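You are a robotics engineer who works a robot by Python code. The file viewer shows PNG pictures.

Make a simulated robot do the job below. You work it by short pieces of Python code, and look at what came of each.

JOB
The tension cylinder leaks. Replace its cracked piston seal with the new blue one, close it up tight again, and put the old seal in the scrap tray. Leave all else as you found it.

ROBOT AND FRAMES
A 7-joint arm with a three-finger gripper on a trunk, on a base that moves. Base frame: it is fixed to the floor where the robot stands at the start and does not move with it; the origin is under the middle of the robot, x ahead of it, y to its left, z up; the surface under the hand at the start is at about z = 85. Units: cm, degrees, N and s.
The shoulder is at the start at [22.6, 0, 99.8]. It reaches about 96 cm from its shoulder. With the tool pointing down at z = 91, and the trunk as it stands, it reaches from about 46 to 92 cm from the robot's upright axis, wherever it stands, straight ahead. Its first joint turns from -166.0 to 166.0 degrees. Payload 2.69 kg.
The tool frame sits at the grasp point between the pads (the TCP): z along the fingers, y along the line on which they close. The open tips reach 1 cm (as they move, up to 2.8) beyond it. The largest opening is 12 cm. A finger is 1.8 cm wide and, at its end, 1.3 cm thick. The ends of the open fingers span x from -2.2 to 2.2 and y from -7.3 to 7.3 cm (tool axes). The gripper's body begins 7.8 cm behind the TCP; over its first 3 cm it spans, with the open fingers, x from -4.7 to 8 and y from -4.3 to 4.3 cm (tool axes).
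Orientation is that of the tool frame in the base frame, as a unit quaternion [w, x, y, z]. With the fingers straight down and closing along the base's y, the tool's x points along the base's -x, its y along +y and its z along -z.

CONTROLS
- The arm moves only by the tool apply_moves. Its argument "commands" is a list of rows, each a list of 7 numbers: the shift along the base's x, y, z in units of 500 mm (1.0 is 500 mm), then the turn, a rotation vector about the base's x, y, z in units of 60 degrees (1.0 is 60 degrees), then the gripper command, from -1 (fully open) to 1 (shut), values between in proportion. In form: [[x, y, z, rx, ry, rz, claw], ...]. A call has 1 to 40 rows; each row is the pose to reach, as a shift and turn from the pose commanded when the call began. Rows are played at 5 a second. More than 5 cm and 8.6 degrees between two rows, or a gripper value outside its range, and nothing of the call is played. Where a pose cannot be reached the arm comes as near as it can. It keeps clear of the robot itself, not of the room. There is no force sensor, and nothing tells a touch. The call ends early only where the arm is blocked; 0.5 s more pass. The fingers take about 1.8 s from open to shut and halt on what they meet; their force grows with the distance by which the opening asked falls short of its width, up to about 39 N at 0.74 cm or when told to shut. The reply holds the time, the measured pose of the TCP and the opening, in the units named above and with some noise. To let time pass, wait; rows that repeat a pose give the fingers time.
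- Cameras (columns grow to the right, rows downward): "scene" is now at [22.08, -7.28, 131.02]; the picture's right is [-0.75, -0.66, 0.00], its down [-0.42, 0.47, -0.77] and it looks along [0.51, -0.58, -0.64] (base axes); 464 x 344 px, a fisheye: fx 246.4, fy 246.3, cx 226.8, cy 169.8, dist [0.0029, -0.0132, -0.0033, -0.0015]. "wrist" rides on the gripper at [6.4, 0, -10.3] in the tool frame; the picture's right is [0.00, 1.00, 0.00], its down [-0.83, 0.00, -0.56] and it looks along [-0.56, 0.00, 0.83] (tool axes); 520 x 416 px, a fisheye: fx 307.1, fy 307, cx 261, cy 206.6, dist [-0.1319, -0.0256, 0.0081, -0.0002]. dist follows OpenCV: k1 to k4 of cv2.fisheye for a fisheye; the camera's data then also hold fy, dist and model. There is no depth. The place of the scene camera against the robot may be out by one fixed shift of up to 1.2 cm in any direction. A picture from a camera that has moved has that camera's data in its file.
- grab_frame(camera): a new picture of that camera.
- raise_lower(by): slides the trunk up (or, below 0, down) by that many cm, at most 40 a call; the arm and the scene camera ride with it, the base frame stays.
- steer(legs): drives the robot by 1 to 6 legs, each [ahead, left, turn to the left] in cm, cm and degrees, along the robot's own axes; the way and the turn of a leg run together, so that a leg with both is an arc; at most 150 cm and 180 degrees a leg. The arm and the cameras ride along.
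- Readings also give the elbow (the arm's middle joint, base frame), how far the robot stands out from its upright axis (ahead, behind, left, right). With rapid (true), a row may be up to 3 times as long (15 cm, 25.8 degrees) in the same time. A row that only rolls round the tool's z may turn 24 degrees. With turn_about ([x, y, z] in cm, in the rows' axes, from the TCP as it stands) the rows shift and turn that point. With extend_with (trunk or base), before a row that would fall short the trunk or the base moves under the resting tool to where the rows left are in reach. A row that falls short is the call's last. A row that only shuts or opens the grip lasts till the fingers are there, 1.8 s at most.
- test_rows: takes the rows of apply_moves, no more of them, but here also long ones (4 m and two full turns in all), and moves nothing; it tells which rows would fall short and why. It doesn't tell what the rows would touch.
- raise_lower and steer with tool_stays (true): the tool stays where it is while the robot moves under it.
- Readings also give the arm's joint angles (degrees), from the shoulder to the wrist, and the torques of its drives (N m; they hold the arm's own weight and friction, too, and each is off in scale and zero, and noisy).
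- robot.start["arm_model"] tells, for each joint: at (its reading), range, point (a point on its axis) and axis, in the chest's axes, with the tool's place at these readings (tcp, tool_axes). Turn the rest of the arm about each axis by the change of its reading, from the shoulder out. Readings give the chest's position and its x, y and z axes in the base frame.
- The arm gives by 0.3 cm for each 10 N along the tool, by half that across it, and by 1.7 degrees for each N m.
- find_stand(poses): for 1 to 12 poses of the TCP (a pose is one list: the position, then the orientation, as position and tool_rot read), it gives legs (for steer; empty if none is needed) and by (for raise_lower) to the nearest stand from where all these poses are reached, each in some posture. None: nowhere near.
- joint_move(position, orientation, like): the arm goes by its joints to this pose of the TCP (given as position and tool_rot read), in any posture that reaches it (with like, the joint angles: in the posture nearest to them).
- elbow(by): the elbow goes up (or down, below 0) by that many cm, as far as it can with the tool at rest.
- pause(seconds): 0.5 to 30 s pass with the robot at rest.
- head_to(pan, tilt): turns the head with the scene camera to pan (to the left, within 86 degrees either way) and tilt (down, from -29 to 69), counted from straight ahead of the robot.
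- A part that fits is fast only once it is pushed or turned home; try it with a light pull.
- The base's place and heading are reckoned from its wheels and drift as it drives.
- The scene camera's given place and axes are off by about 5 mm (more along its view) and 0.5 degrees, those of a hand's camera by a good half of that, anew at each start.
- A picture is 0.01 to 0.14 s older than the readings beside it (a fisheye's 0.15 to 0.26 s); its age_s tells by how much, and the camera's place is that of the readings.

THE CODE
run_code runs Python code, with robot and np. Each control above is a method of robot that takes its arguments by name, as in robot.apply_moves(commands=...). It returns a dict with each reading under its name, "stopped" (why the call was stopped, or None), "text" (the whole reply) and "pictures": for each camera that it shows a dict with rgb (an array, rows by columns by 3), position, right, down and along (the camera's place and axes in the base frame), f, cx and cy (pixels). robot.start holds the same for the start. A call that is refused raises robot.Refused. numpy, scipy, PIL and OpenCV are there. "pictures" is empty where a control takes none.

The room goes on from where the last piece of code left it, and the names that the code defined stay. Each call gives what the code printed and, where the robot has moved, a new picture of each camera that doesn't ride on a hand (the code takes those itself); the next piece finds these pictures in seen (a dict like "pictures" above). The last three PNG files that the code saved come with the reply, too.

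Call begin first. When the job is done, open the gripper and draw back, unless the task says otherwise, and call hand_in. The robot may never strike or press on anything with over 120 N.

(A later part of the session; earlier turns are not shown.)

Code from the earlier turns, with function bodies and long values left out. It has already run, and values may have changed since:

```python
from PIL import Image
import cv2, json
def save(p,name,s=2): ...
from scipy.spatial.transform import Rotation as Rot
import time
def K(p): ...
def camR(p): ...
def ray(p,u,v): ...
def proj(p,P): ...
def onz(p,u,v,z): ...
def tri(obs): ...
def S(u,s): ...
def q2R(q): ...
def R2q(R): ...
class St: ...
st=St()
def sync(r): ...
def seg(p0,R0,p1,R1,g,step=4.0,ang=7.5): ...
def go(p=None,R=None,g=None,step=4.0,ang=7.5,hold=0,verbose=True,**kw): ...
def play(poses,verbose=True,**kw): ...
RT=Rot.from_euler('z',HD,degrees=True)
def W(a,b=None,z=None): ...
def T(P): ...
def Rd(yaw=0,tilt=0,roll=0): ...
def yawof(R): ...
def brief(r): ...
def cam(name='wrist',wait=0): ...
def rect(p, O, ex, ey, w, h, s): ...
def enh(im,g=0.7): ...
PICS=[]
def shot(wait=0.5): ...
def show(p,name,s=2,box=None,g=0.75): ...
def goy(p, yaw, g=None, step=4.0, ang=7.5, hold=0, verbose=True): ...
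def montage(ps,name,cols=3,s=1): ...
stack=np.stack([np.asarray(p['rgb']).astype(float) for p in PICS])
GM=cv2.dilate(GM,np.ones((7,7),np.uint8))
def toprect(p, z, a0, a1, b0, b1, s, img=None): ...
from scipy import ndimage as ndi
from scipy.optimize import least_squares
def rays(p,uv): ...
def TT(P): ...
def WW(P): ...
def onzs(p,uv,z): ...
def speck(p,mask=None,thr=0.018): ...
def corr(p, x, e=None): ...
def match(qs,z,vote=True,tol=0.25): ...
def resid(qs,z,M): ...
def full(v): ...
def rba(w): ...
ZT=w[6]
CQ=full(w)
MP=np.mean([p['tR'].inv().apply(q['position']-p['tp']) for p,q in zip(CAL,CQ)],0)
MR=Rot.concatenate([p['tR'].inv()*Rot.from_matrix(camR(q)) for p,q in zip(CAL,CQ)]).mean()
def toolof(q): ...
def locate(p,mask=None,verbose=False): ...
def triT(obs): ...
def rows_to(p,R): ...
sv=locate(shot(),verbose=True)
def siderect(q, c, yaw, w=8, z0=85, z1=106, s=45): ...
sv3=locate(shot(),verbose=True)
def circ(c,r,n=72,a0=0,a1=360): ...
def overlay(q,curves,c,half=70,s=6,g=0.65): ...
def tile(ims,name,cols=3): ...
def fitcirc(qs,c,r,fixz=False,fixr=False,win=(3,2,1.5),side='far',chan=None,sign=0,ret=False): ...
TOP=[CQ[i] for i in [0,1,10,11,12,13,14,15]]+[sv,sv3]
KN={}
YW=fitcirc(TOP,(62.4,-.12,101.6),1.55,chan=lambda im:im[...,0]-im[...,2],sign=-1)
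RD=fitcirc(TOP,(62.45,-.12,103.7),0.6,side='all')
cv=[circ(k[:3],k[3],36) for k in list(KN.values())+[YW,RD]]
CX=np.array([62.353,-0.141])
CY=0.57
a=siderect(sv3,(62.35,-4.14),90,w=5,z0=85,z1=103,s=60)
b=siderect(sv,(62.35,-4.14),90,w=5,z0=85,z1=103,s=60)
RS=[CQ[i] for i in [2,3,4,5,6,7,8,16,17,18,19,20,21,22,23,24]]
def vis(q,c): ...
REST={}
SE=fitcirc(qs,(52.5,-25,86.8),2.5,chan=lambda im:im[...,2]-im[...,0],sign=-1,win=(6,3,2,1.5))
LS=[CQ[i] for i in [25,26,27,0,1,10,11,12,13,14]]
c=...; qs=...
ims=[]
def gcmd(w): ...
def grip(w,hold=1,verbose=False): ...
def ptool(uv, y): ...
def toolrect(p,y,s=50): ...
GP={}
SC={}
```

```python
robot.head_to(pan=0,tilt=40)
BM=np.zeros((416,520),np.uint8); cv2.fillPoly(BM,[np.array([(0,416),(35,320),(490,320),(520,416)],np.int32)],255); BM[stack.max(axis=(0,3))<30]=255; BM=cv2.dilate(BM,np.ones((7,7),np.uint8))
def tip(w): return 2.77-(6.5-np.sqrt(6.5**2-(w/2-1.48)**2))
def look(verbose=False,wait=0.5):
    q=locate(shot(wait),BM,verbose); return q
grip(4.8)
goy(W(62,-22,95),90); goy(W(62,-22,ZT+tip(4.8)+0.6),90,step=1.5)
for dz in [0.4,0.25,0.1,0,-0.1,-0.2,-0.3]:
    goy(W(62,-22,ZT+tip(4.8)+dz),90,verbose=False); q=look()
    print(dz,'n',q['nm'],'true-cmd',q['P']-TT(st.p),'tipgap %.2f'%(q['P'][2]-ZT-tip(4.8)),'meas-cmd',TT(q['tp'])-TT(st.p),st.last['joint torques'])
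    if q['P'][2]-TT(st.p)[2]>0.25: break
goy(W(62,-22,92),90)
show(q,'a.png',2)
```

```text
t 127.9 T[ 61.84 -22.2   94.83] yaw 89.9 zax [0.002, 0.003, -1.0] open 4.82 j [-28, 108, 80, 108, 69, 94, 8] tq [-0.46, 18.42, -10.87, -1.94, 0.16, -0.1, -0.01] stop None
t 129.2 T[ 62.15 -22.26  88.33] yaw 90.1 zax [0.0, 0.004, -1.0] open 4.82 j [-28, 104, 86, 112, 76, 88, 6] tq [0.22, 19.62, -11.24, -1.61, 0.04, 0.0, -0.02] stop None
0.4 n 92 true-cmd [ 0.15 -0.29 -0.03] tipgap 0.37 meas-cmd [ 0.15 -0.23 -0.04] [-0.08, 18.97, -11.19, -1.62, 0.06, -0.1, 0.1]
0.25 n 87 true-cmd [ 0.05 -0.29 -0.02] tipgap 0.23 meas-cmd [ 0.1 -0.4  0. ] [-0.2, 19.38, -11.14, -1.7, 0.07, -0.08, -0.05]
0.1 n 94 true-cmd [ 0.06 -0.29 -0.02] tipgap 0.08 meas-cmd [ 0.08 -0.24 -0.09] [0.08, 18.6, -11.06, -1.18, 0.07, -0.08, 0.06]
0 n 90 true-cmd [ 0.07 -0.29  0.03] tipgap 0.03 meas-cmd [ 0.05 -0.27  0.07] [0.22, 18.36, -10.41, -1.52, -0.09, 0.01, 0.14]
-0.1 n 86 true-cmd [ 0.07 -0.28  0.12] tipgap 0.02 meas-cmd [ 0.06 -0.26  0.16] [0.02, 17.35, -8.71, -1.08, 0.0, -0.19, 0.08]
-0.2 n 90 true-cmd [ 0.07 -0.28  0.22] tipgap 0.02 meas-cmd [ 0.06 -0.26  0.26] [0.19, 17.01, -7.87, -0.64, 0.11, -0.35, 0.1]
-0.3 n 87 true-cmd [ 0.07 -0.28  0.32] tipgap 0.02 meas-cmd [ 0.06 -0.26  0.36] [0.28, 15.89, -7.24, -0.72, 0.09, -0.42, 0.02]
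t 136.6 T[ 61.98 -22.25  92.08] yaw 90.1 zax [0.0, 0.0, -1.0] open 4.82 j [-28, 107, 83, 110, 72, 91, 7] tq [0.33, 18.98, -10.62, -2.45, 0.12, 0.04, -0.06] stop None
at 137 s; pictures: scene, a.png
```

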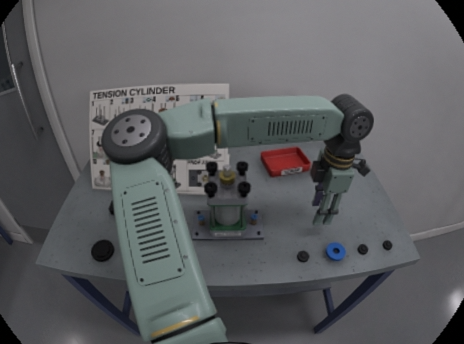

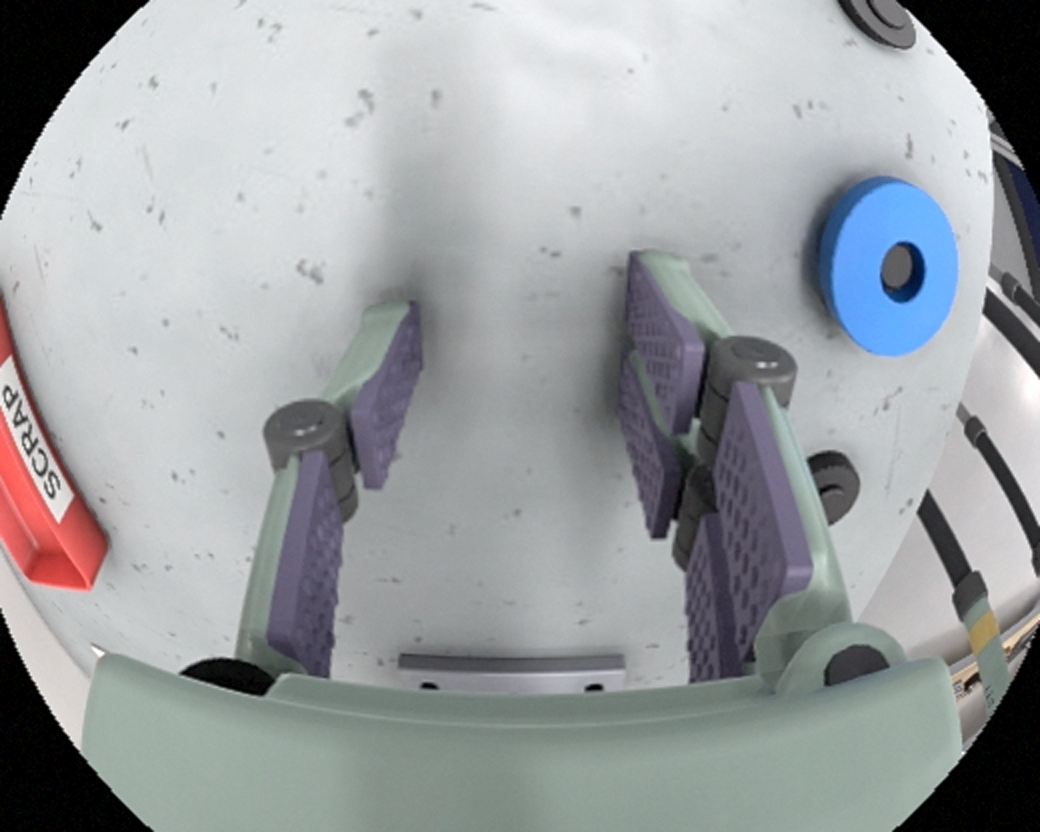

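```python
def resync(verbose=False):
    q=look(verbose)
    if q['nm']>=10:
        st.p=WW(q['P']); st.R=q['R']
    else: print('few matches',q['nm'])
    return q
def err(q): return q['P']-TT(st.p), RT.inv().apply(np.degrees((q['R']*st.R.inv()).as_rotvec()))
def precise(c,yaw,n=2,step=4.0,verbose=True):
    goy(W(c),yaw,step=step,verbose=False)
    for i in range(n):
        if not st.ok: return None
        q=resync()
        d=q['P']-np.array(c); dr=np.degrees((q['R']*Rd(yaw).inv()).magnitude())
        if np.linalg.norm(d)<0.03 and dr<0.2: break
        goy(W(c),yaw,verbose=False)
    else:
        q=look()
    if verbose: print('at',q['P'],'off',q['P']-np.array(c),'rot',RT.inv().apply(np.degrees((q['R']*Rd(yaw).inv()).as_rotvec())),'n',q['nm'],'j',np.round(st.last['joint angles']).astype(int).tolist())
    return q
resync()
goy(W(60,-18,109),60); grip(3.4)
NUT={k:CX+Rot.from_euler('z',CY,degrees=True).apply([sa*3.2,sb*3.2,0])[:2] for k,(sa,sb) in dict(FR=(-1,-1),FL=(-1,1),BR=(1,-1),BL=(1,1)).items()}
print(NUT)
goy(W(*NUT['FR'],109),35)
q=precise((*NUT['FR'],102.2+2.77),35,step=2)
show(q,'a.png',2.5)
```

```text
t 138.6 T[ 60.14 -18.16 109.07] yaw 59.7 zax [0.006, 0.003, -1.0] open 4.82 j [-32, 113, 63, 101, 60, 110, 40] tq [0.05, 17.87, -9.21, -2.17, 0.13, 0.1, -0.02] stop None
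{'FR': array([59.18, -3.37]), 'FL': array([59.12,  3.03]), 'BR': array([65.58, -3.31]), 'BL': array([65.52,  3.09])}
t 140.5 T[ 59.47  -3.33 108.74] yaw 35.0 zax [-0.001, 0.002, -1.0] open 3.40 j [-56, 111, 57, 109, 57, 111, 80] tq [-0.46, 16.11, -9.69, -2.8, 0.13, 0.01, 0.07] stop None
at [ 59.15  -3.38 105.  ] off [-0.04 -0.    0.03] rot [-0.07  0.1  -0.08] n 158 j [-57, 108, 60, 114, 60, 108, 78]
at 144 s; pictures: scene, a.png
```

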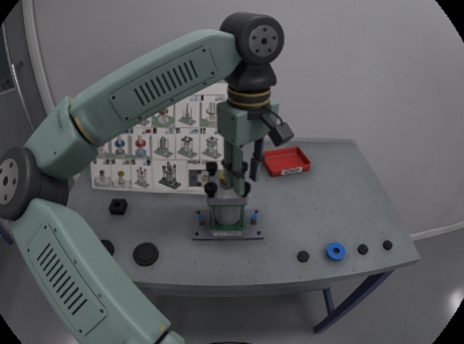

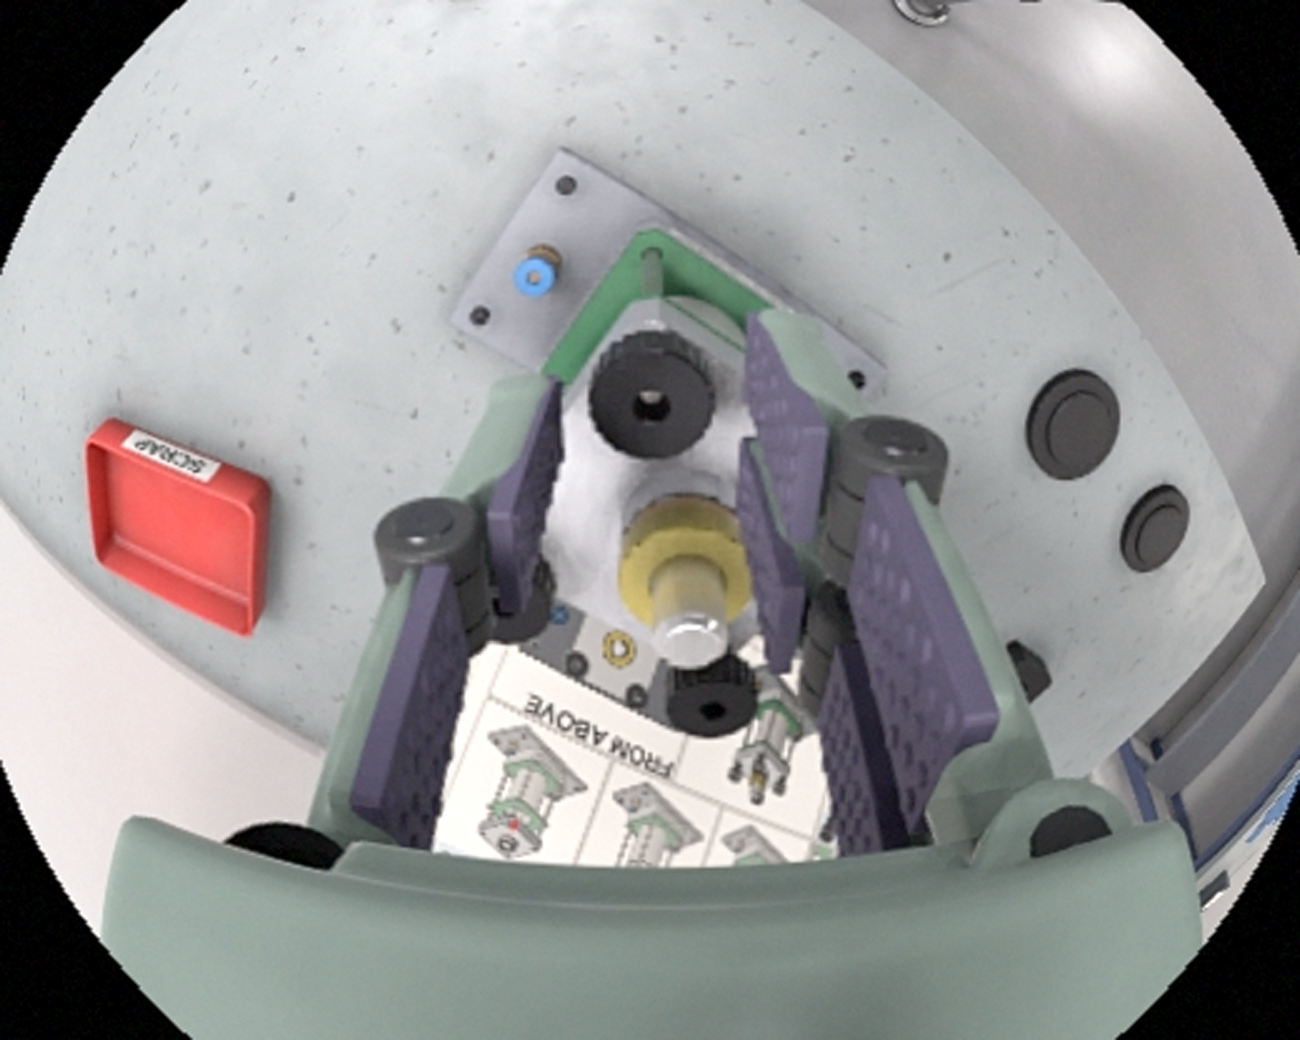

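```python
def rep(tag='',q=None):
    q=look() if q is None else q; d,dr=err(q)
    print(tag,'P',q['P'],'d',d,'dr',dr,'open',q['open'],'tq',st.last['joint torques'],'n',q['nm']); return q
q=precise((*NUT['FR'],103.37),35,step=1)
grip(0); q0=rep('closed')
ims=[overlay(q0,[],(*NUT['FR'],101.6),half=65,s=4)]
for y in [40,50,65,95,125]:
    goy(None,y,ang=4,verbose=False); q=rep(y); ims.append(overlay(q,[],(*NUT['FR'],101.6),half=65,s=4))
    if not st.ok or np.abs(err(q)[1]).max()>3: break
tile(ims,'a.png')
```

```text
at [ 59.17  -3.36 103.34] off [-0.01  0.01 -0.03] rot [-0.07  0.19 -0.04] n 157 j [-58, 107, 62, 116, 61, 106, 78]
closed P [ 59.19  -3.42 103.34] d [ 0.01 -0.05 -0.03] dr [-0.14 -0.37  0.04] open 2.34 tq [-0.84, 16.92, -8.92, -3.26, -0.08, 0.77, 0.07] n 164
40 P [ 59.2   -3.42 103.33] d [ 0.02 -0.05 -0.04] dr [-0.2  -0.23  0.01] open 2.34 tq [-0.71, 16.92, -9.17, -2.49, -0.58, 0.61, 0.03] n 149
50 P [ 59.22  -3.42 103.34] d [ 0.03 -0.05 -0.03] dr [-0.12 -0.26  0.21] open 2.34 tq [-0.86, 17.36, -9.9, -2.52, -0.7, 0.51, 0.0] n 129
65 P [ 59.22  -3.43 103.34] d [ 0.04 -0.05 -0.03] dr [ 0.01 -0.31  0.11] open 2.34 tq [-0.48, 16.38, -8.8, -2.77, -0.78, 0.35, -0.17] n 115
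95 P [ 59.23  -3.41 103.35] d [ 0.05 -0.04 -0.02] dr [ 0.18 -0.29 -0.03] open 2.34 tq [-0.44, 15.51, -8.76, -2.56, -0.78, 0.47, -0.09] n 85
125 P [ 59.22  -3.37 103.34] d [ 0.04  0.   -0.03] dr [ 0.19 -0.28  0.  ] open 2.34 tq [-0.86, 15.91, -8.56, -2.85, -0.7, 0.43, 0.03] n 73
at 158 s; pictures: scene, a.png
```

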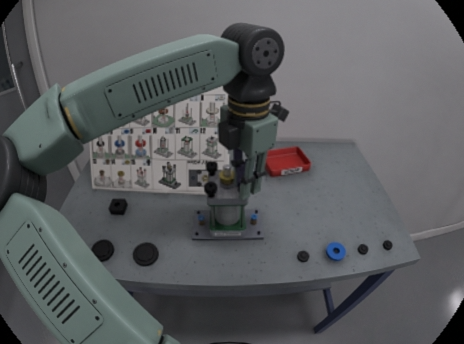

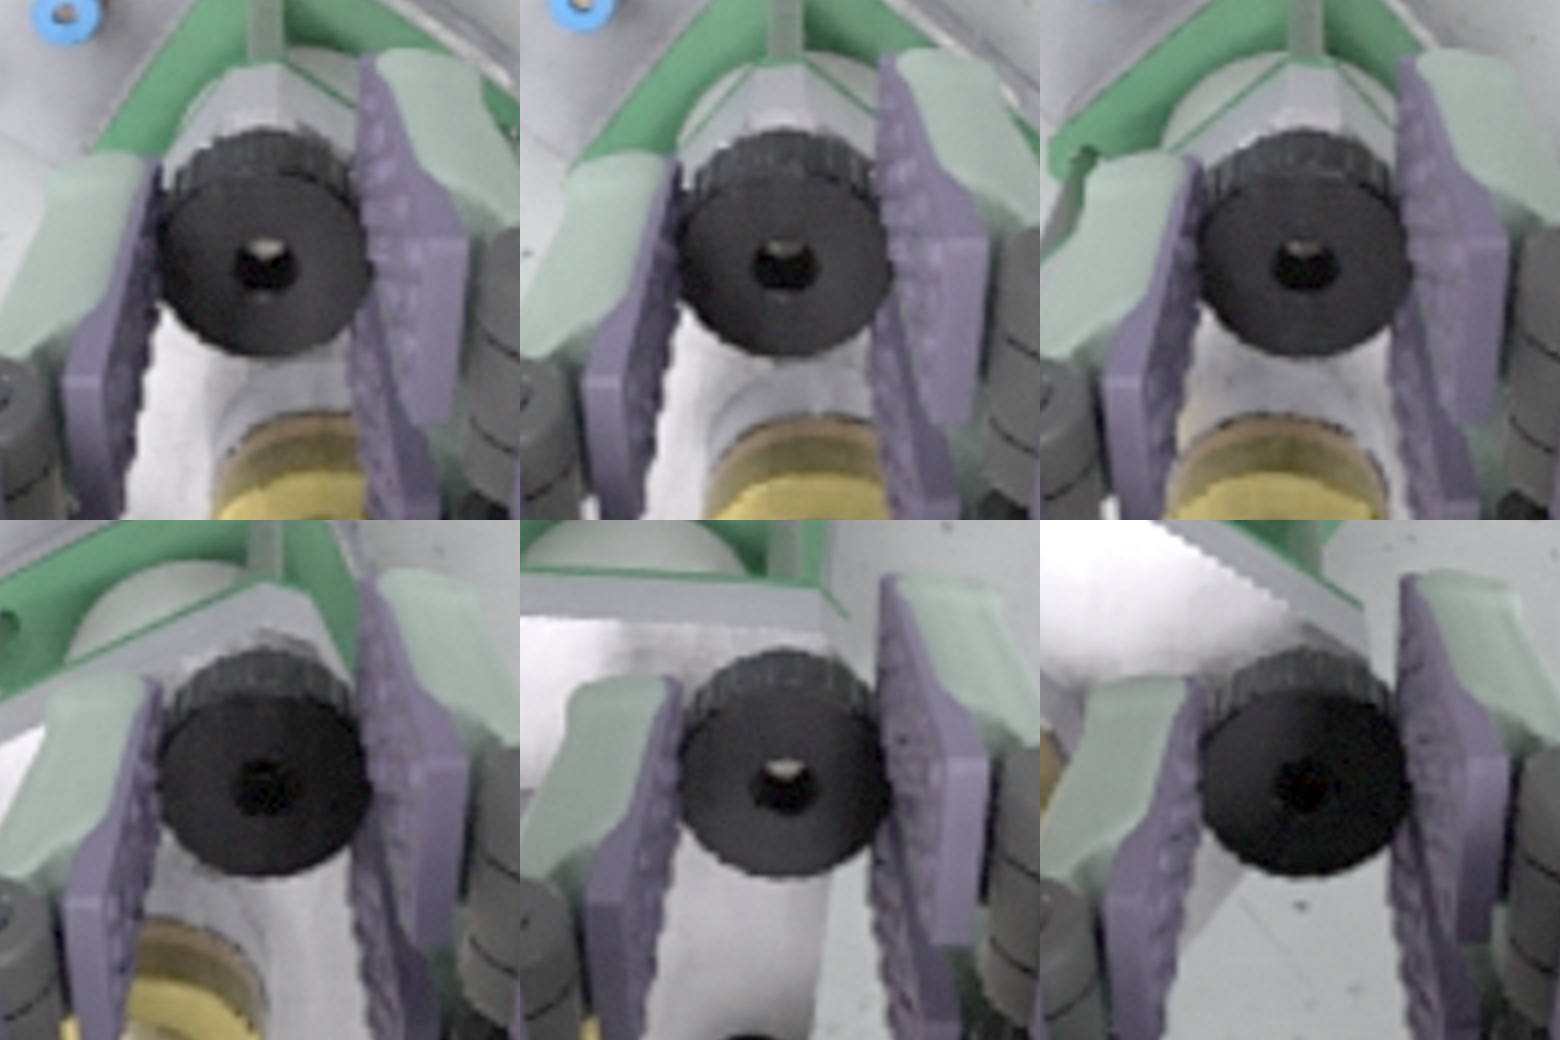

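```python
for y in [160,200,235]:
    goy(None,y,ang=6,verbose=False); q=rep(y)
    if not st.ok or np.abs(err(q)[1]).max()>3: break
q1=q
goy(st.p+[0,0,0.2],235,verbose=False); q2=rep('pull .2')
def crop(q,u,v,half=40,s=6,g=0.45):
    im=np.asarray(q['rgb'])[v-half:v+half,u-half:u+half].astype(float); im=(np.clip(im/np.percentile(im,90),0,1)**g*255).astype(np.uint8)
    return cv2.resize(im,None,fx=s,fy=s,interpolation=cv2.INTER_CUBIC)
u,v=proj(q0,W(*NUT['FR'],101.4)).astype(int); print(u,v)
tile([crop(x,u,v) for x in (q0,q1,q2)],'a.png'); show(q2,'b.png',2)
```

```text
160 P [ 59.22  -3.36 103.35] d [ 0.03  0.01 -0.02] dr [ 0.26 -0.21  0.23] open 2.34 tq [-0.96, 16.33, -9.43, -3.35, -0.63, 0.39, 0.01] n 76
200 P [ 59.2   -3.35 103.38] d [0.02 0.02 0.01] dr [ 0.4  -0.13  0.33] open 2.34 tq [0.2, 15.66, -9.64, -3.25, -0.44, -0.53, 0.0] n 123
235 P [ 59.18  -3.35 103.38] d [-0.01  0.03  0.01] dr [0.38 0.04 0.15] open 2.34 tq [0.32, 15.36, -9.4, -2.29, -1.33, -0.17, 0.01] n 90
pull .2 P [ 59.19  -3.35 103.39] d [ 0.    0.02 -0.18] dr [0.4  0.09 0.15] open 2.34 tq [0.57, 17.24, -12.34, -4.02, -0.48, -0.5, 0.1] n 94
261 174
at 165 s; pictures: scene, a.png, b.png
```

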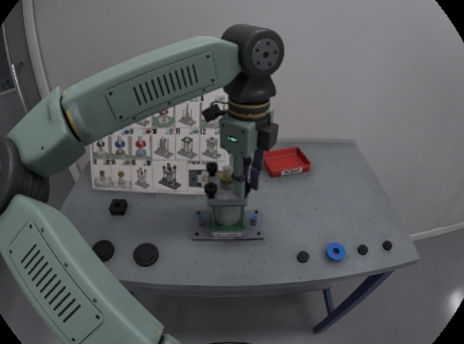

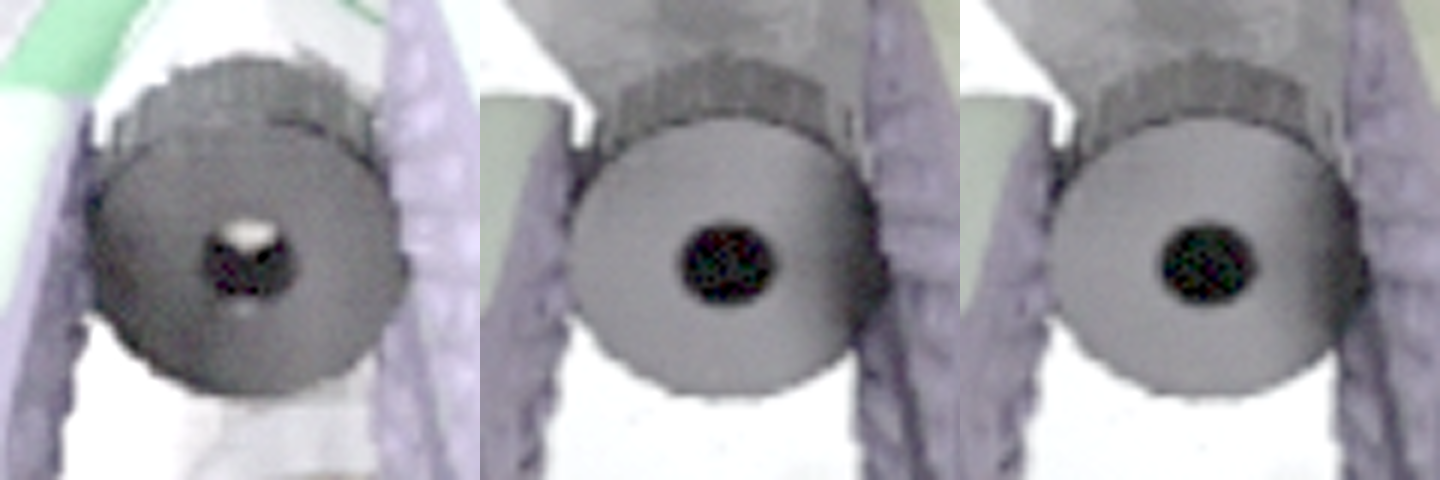

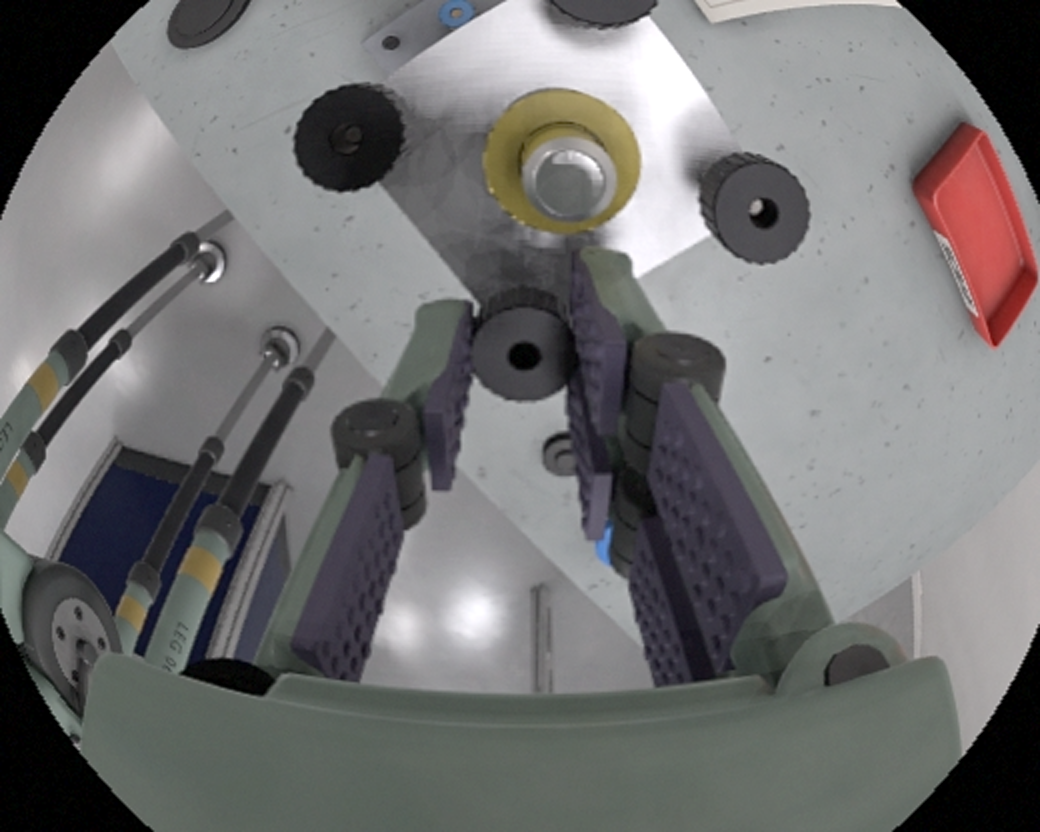

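```python
YR=dict(FR=(35,235),FL=(-40,145),BR=(125,285),BL=(-42,55))
TURN=dict(FR=200,FL=0,BR=0,BL=0); RISE=dict(FR=0.05,FL=0,BR=0,BL=0)
ZG=103.37
def regrip(k,y,z):
    # open, lift over the nut, turn to y, come down to TCP height z
    c=NUT[k]
    goy(W(*c,TT(st.p)[2]),st.yaw,verbose=False); grip(3.3)
    goy(W(*c,z+1.6),st.yaw,step=1.0,verbose=False)
    goy(None,y,ang=20,verbose=False)
    resync(); goy(W(*c,z),y,step=0.8,verbose=False)
    q=resync()
    if np.linalg.norm(q['P']-[*c,z])>0.25: print('OFF',q['P']-[*c,z]); return False
    goy(W(*c,z),y,verbose=False)
    return st.ok
def unscrew(k,first=False):
    y0,y1=YR[k]; z=ZG+RISE[k]
    if not first and not regrip(k,y0,z): return 'fail'
    grip(0); qa=look()
    goy(st.p+[0,0,0.06],y1,ang=8,verbose=False); qb=look(); tq=st.last['joint torques'][6]
    if not st.ok: return 'fail'
    p=st.p.copy(); goy(p+[0,0,0.25],y1,verbose=False); qc=look()
    TURN[k]+=y1-y0; free=qc['P'][2]-qb['P'][2]>0.15
    RISE[k]+=min(qb['P'][2]-qa['P'][2],0.1)
    print(k,'turn',TURN[k],'z %.3f %.3f %.3f'%(qa['P'][2],qb['P'][2],qc['P'][2]),'open',qa['open'],qb['open'],'tq7',tq,'dr',err(qb)[1],'rise %.2f'%RISE[k],'FREE' if free else '')
    st.q=qc
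    if not free: goy(p,y1,verbose=False)
    return 'free' if free else 'on'
goy(st.p-[0,0,0.2],235,verbose=False)
for i in range(3):
    s_=unscrew('FR')
    if s_!='on': break
show(st.q,'a.png',2)
```

```text
FR turn 400 z 103.405 103.465 103.463 open 2.32 2.32 tq7 0.12 dr [-0.04  0.25 -0.15] rise 0.11 
FR turn 600 z 103.471 103.538 103.533 open 2.32 2.32 tq7 0.02 dr [0.22 0.26 0.07] rise 0.18 
FR turn 800 z 103.546 103.602 103.603 open 2.32 2.32 tq7 -0.09 dr [ 0.06 -0.07  0.12] rise 0.23
at 214 s; pictures: scene, a.png
```

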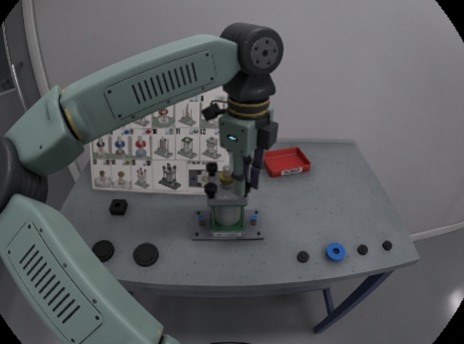

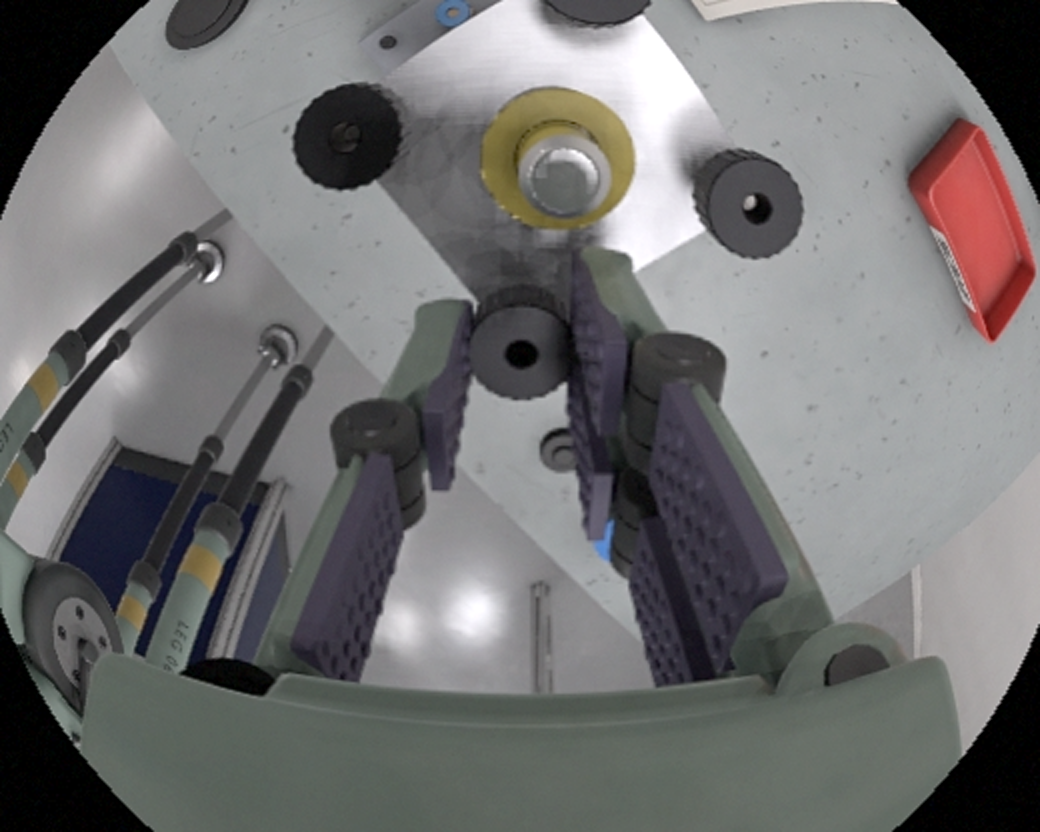

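```python
t0=time.time()
for i in range(6):
    s_=unscrew('FR')
    if s_!='on': break
show(st.q,'a.png',2); print(time.time()-t0)
```

```text
FR turn 1000 z 103.640 103.692 103.695 open 2.32 2.32 tq7 0.05 dr [0.16 0.15 0.51] rise 0.28 
FR turn 1200 z 103.687 103.748 103.752 open 2.33 2.33 tq7 0.1 dr [0.33 0.07 0.27] rise 0.34 
FR turn 1400 z 103.652 103.717 103.714 open 2.32 2.32 tq7 0.05 dr [0.12 0.39 0.67] rise 0.41 
FR turn 1600 z 103.856 103.882 104.113 open 2.3 2.3 tq7 0.05 dr [ 0.14  0.25 -0.21] rise 0.44 FREE
77.65410041809082
at 277 s; pictures: scene, a.png
```

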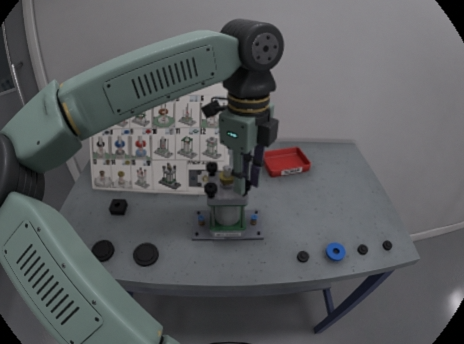

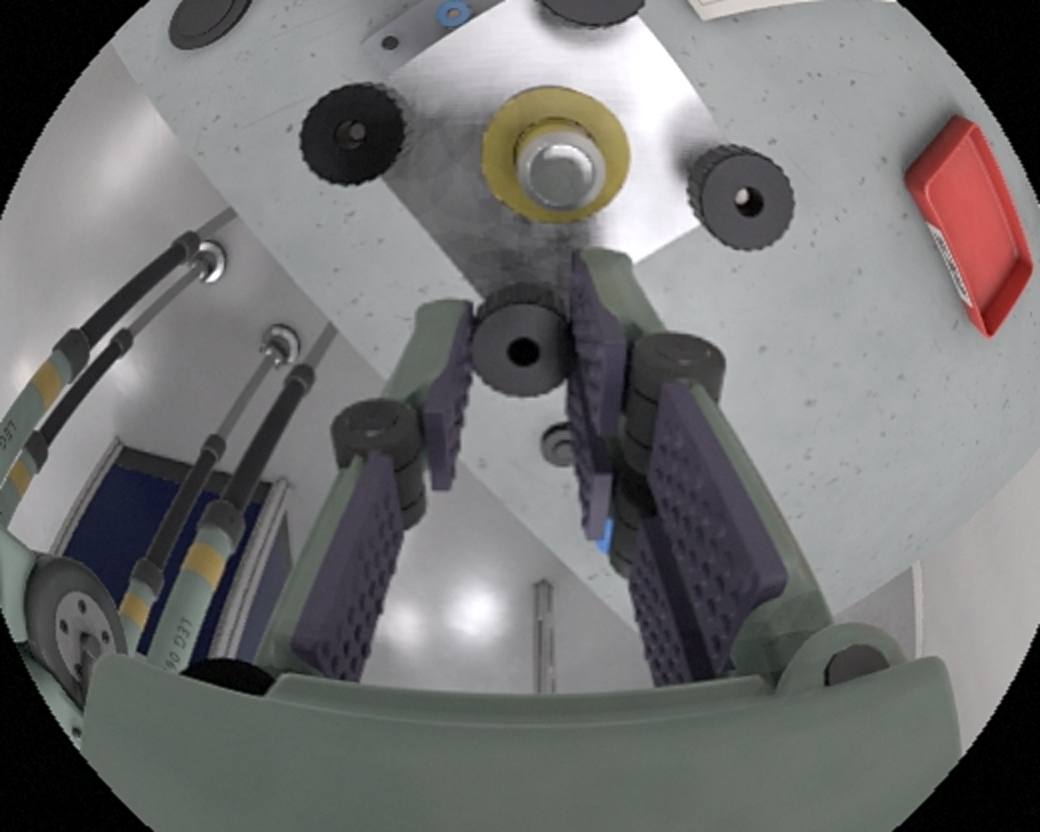

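```python
def lift(dz,steps,tol=0.2,step=0.5):
    p=st.p.copy()
    for h in np.linspace(0,dz,steps+1)[1:]:
        go(p+[0,0,h],step=step,verbose=False); q=look(); d,dr=err(q)
        print(' lift %.2f'%h,'d',d,'dr',dr,'open',q['open'],'n',q['nm'])
        if abs(d[2])>tol or not st.ok: print('RESISTS'); return False
    return True
def setdown(zexp,start=0.3,dz=0.1,thr=0.07,maxover=0.45,verbose=True,step=1.0):
    # lower (pose otherwise unchanged) until the hand stops following; zexp: expected TCP height at contact
    c=TT(st.p); go(W(c[0],c[1],zexp+start),step=step,verbose=False); q=look(); d0=err(q)[0][2]
    if d0>0.25: print('EARLY contact',q['P'],d0); return None
    z=zexp+start
    while z>zexp-maxover:
        z-=dz; go(W(c[0],c[1],z),verbose=False); q=look(); d=err(q)[0][2]-d0
        if d>thr:
            if verbose: print(' contact at z %.3f (expected %.3f) defl %.2f'%(q['P'][2],zexp,d),'P',q['P'],'dr',err(q)[1])
            return q
    print('NO contact',q['P']); return None
PARK=dict(FR=(66,-16),FL=(66,-23.5),BR=(66,-31),BL=(66,-38.5))
ok=lift(2.4,4); q=look(); show(q,'a.png',2)
if ok:
    goy(st.p+[0,0,3],235,step=1.5,verbose=False); goy(W(*PARK['FR'],109),90,verbose=False)
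    q=precise((*PARK['FR'],ZT+4.385+1.0),90); show(q,'b.png',2)
    q=setdown(ZT+4.385)
```

```text
lift 0.60 d [ 0.01 -0.07  0.03] dr [ 0.23  0.07 -0.25] open 2.3 n 102
 lift 1.20 d [ 0.04 -0.06  0.06] dr [ 0.05  0.06 -0.24] open 2.3 n 107
 lift 1.80 d [ 0.03 -0.05  0.03] dr [ 0.08  0.04 -0.25] open 2.3 n 102
 lift 2.40 d [ 0.08 -0.03  0.01] dr [ 0.06  0.15 -0.28] open 2.3 n 108
at [ 66.04 -15.99  90.43] off [0.04 0.01 0.  ] rot [0.01 0.21 0.06] n 107 j [-36, 101, 82, 109, 76, 94, 16]
 contact at z 89.386 (expected 89.427) defl 0.07 P [ 66.03 -15.99  89.39] dr [-0.02  0.13  0.05]
at 296 s; pictures: scene, a.png, b.png
```

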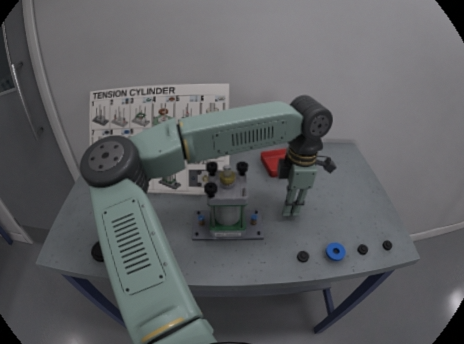

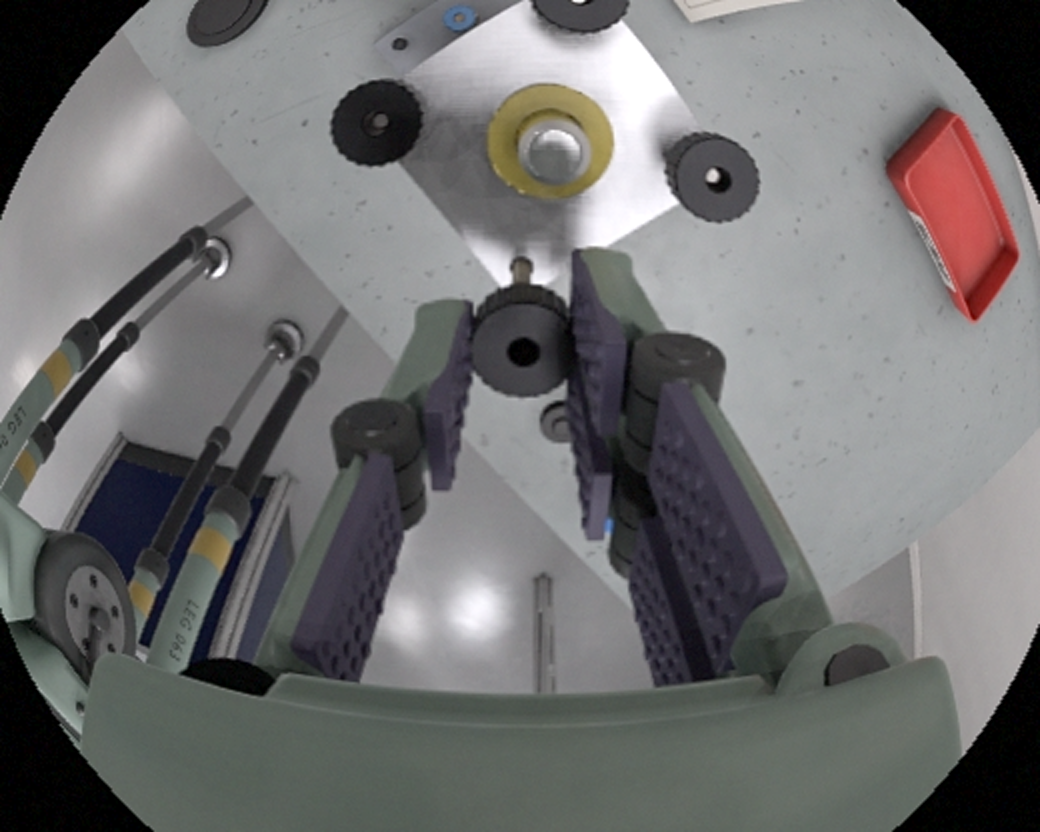

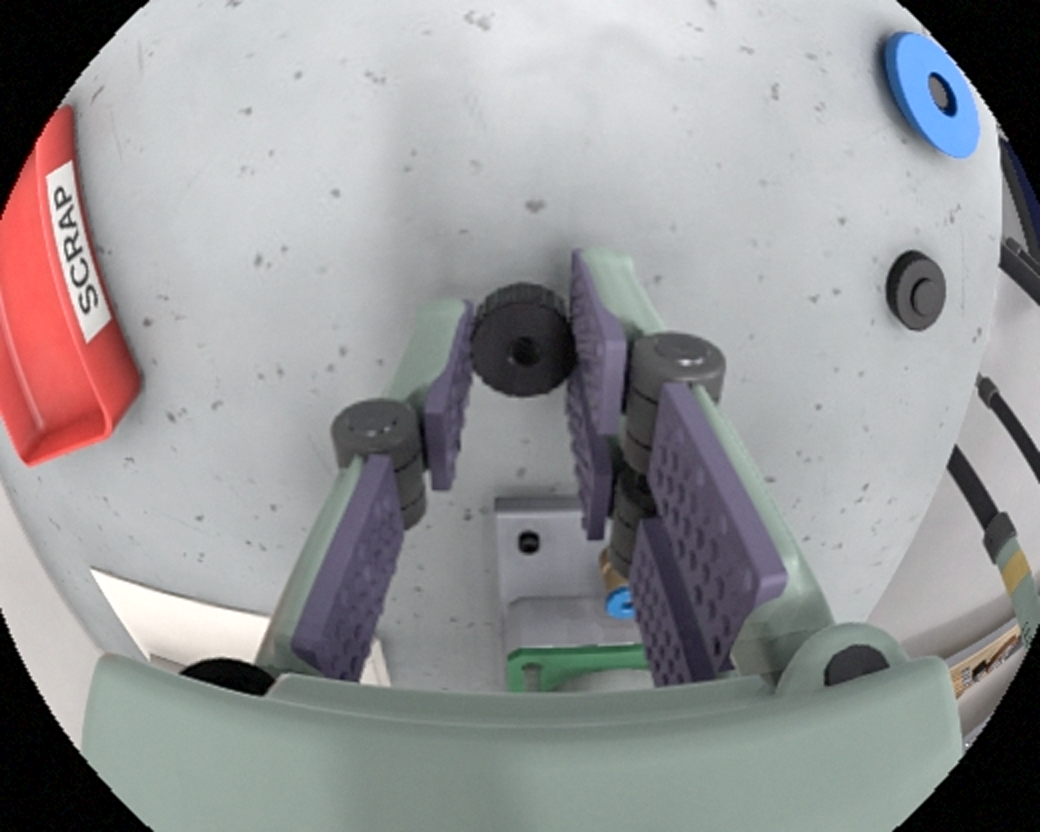

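```python
PARKED={}
def release(w,up=4,back=0.04):
    go(st.p+[0,0,back],verbose=False); grip(w); q=look()
    go(st.p+[0,0,up],step=1.0,verbose=False); return q
PARKED['FR']=q['P'].copy()
qa=release(3.5); qb=look(); tile([overlay(x,[circ((*PARKED['FR'][:2],ZT+2.56),1.25,24)],(*PARKED['FR'][:2],87),half=65,s=4) for x in (qa,qb)],'a.png',cols=2)
def tonut(k):
    y0=YR[k][0]; c=NUT[k]
    p=TT(st.p); goy(W(p[0],p[1],108.5),st.yaw,verbose=False); goy(W(*c,108.5),max(y0,0),verbose=False); grip(3.3)
    goy(W(*c,107.5),max(y0,0),verbose=False)
    precise((*c,ZG+RISE[k]+1.7),y0,step=1.5); return precise((*c,ZG+RISE[k]),y0,step=0.8)
q=tonut('BL'); show(q,'b.png',2); print(st.last['text'])
```

```text
at [ 65.46   3.17 105.08] off [-0.06  0.07  0.01] rot [-0.04  0.31  0.02] n 79 j [-59, 106, 64, 103, 67, 111, 170]
at [ 65.52   3.09 103.31] off [ 0.    0.   -0.06] rot [ 0.   -0.18  0.02] n 76 j [-60, 105, 65, 105, 68, 109, 170]
t: 311.9
position: [60.68, -39.67, 103.27]
tool_rot: [0.001, 0.551, 0.834, -0.001]
opening: 3.29
joint angles: [-60.0, 105.2, 65.2, 105.3, 67.8, 108.6, 169.6]
joint torques: [0.02, 19.25, -10.41, -2.42, -0.05, -0.01, 0.0]
elbow: [49.96, -7.59, 113.88]
joints allow a turn about the tool's z of: [0.0, -350.0]
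trunk travel left (down, up): [-60.8, 0.5]
robot x, y, heading: [-0.23, -14.97, -25.1]
stands out: [70.8, 30.6, 34.8, 30.6]
chest position: [11.0, -20.29, 103.16]
chest axes: [[0.9076, -0.4198, 0.0], [0.4198, 0.9076, 0.0], [0.0, 0.0, 1.0]]
head pan, tilt: [0.1, 39.9]
at 312 s; pictures: scene, a.png, b.png
```

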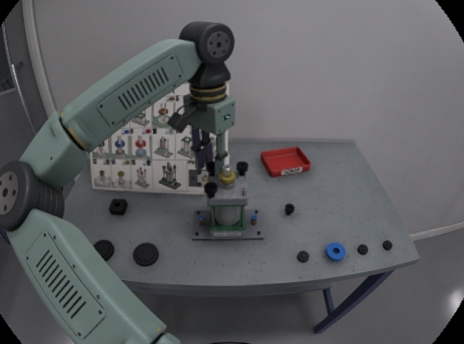

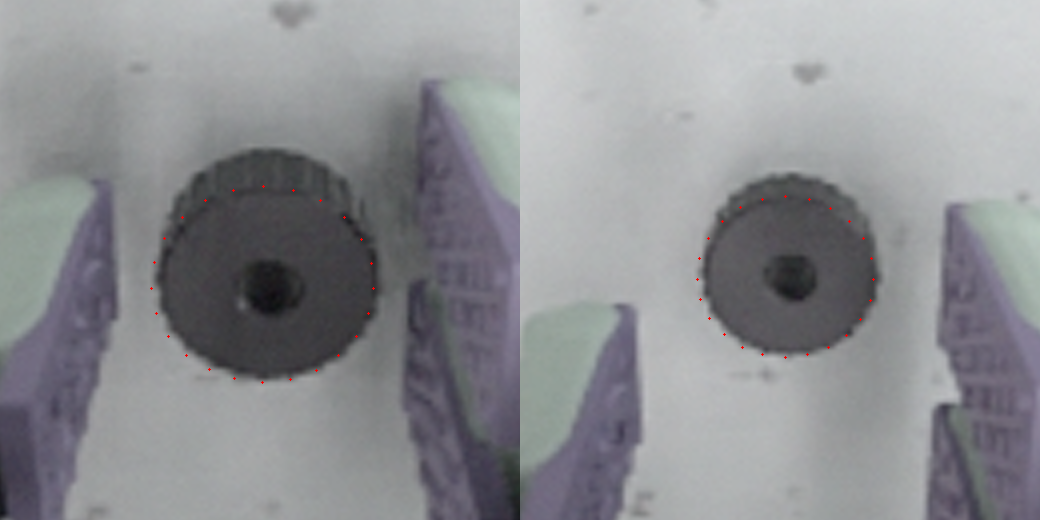

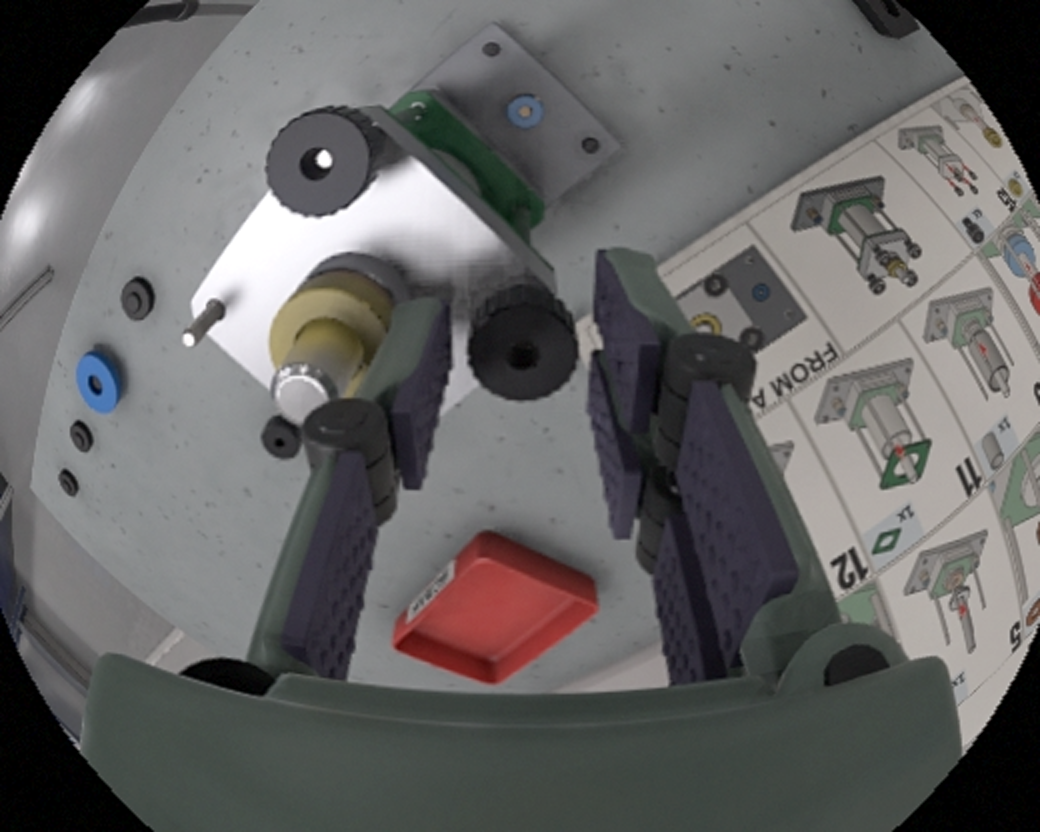

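```python
YR=dict(FR=(30,240),FL=(-30,152),BR=(118,280),BL=(-36,66))
def regrip(k,y,z):
    c=NUT[k]
    goy(W(*c,TT(st.p)[2]),st.yaw,verbose=False); grip(3.0)
    goy(W(*c,z+1.6),st.yaw,step=1.0,verbose=False)
    goy(None,y,ang=20,verbose=False)
    resync(); goy(W(*c,z+1.3),y,verbose=False); goy(W(*c,z),y,step=0.8,verbose=False)
    q=resync()
    if np.linalg.norm(q['P']-[*c,z])>0.25: print('OFF',q['P']-[*c,z]); return False
    goy(W(*c,z),y,verbose=False)
    return st.ok
s_=unscrew('BL',first=True)
for i in range(6):
    if s_!='on': break
    s_=unscrew('BL')
show(st.q,'a.png',2)
```

```text
BL turn 102 z 103.309 103.334 103.327 open 2.3 2.3 tq7 0.08 dr [-0.19 -0.2   0.43] rise 0.02 
BL turn 204 z 103.390 103.410 103.402 open 2.33 2.33 tq7 0.07 dr [0.27 0.26 0.13] rise 0.04 
BL turn 306 z 103.374 103.402 103.406 open 2.35 2.35 tq7 0.0 dr [-0.09 -0.01  0.25] rise 0.07 
BL turn 408 z 103.503 103.529 103.529 open 2.4 2.4 tq7 -0.01 dr [ 0.15 -0.15  0.01] rise 0.10 
BL turn 510 z 103.411 103.445 103.441 open 2.32 2.32 tq7 0.03 dr [0.27 0.01 0.18] rise 0.13 
BL turn 612 z 103.470 103.486 103.493 open 2.33 2.33 tq7 -0.05 dr [ 0.07 -0.04  0.32] rise 0.15 
BL turn 714 z 103.481 103.514 103.513 open 2.32 2.32 tq7 0.09 dr [-0.1   0.25 -0.06] rise 0.18
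at 394 s; pictures: scene, a.png
```

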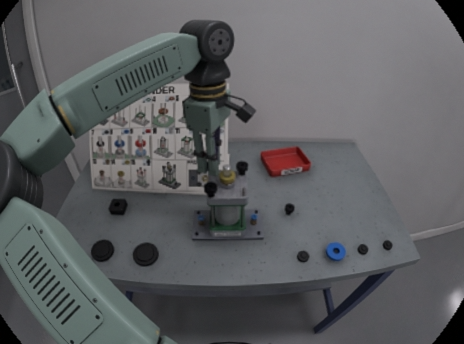

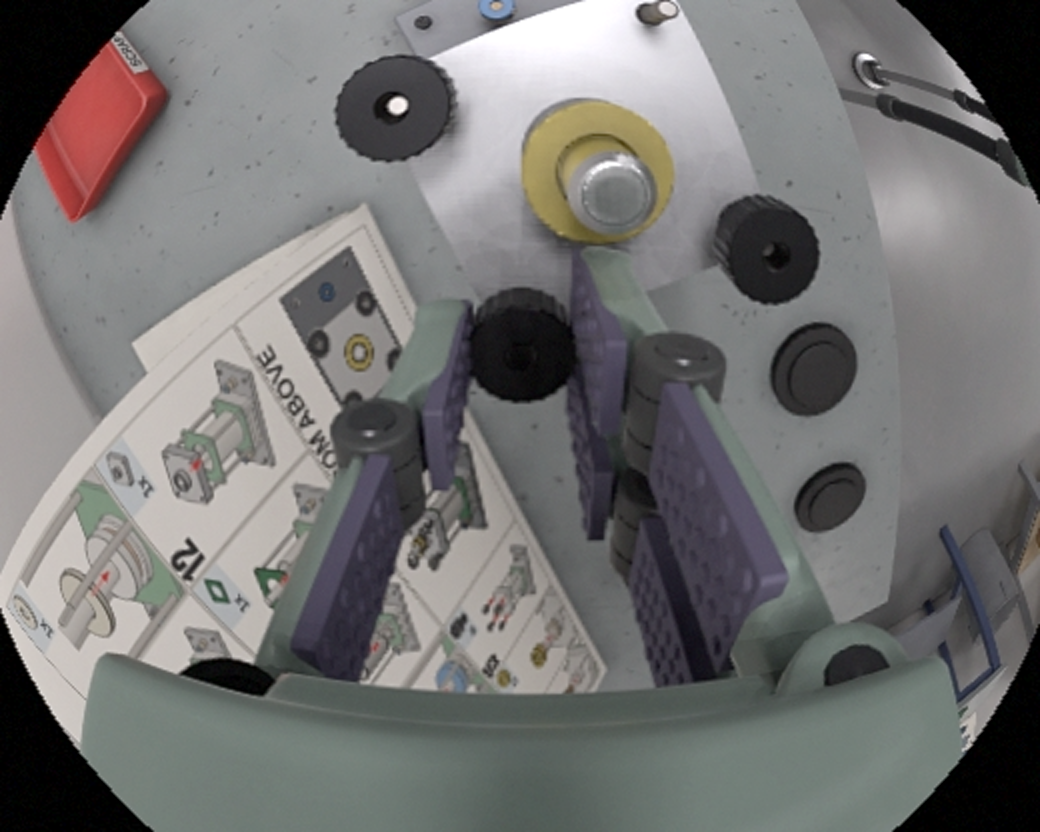

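```python
for i in range(9):
    if s_!='on': break
    s_=unscrew('BL')
show(st.q,'a.png',2)
```

```text
BL turn 816 z 103.564 103.594 103.591 open 2.33 2.33 tq7 0.01 dr [-0.32 -0.13  0.42] rise 0.21 
BL turn 918 z 103.522 103.561 103.561 open 2.34 2.34 tq7 -0.02 dr [-0.27 -0.08 -0.3 ] rise 0.25 
BL turn 1020 z 103.645 103.673 103.674 open 2.32 2.32 tq7 -0.04 dr [ 0.07 -0.07  0.05] rise 0.28 
BL turn 1122 z 103.621 103.652 103.660 open 2.32 2.32 tq7 -0.03 dr [ 0.42  0.1  -0.2 ] rise 0.31 
BL turn 1224 z 103.685 103.704 103.715 open 2.36 2.3 tq7 -0.04 dr [-0.16  0.14 -0.21] rise 0.33 
BL turn 1326 z 103.623 103.660 103.657 open 2.35 2.35 tq7 0.0 dr [-0.04 -0.54  0.03] rise 0.37 
BL turn 1428 z 103.677 103.706 103.703 open 2.39 2.39 tq7 -0.06 dr [0.27 0.04 0.12] rise 0.40 
BL turn 1530 z 103.734 103.746 103.960 open 2.37 2.33 tq7 0.02 dr [-0.22 -0.16 -0.23] rise 0.41 FREE
at 494 s; pictures: scene, a.png
```

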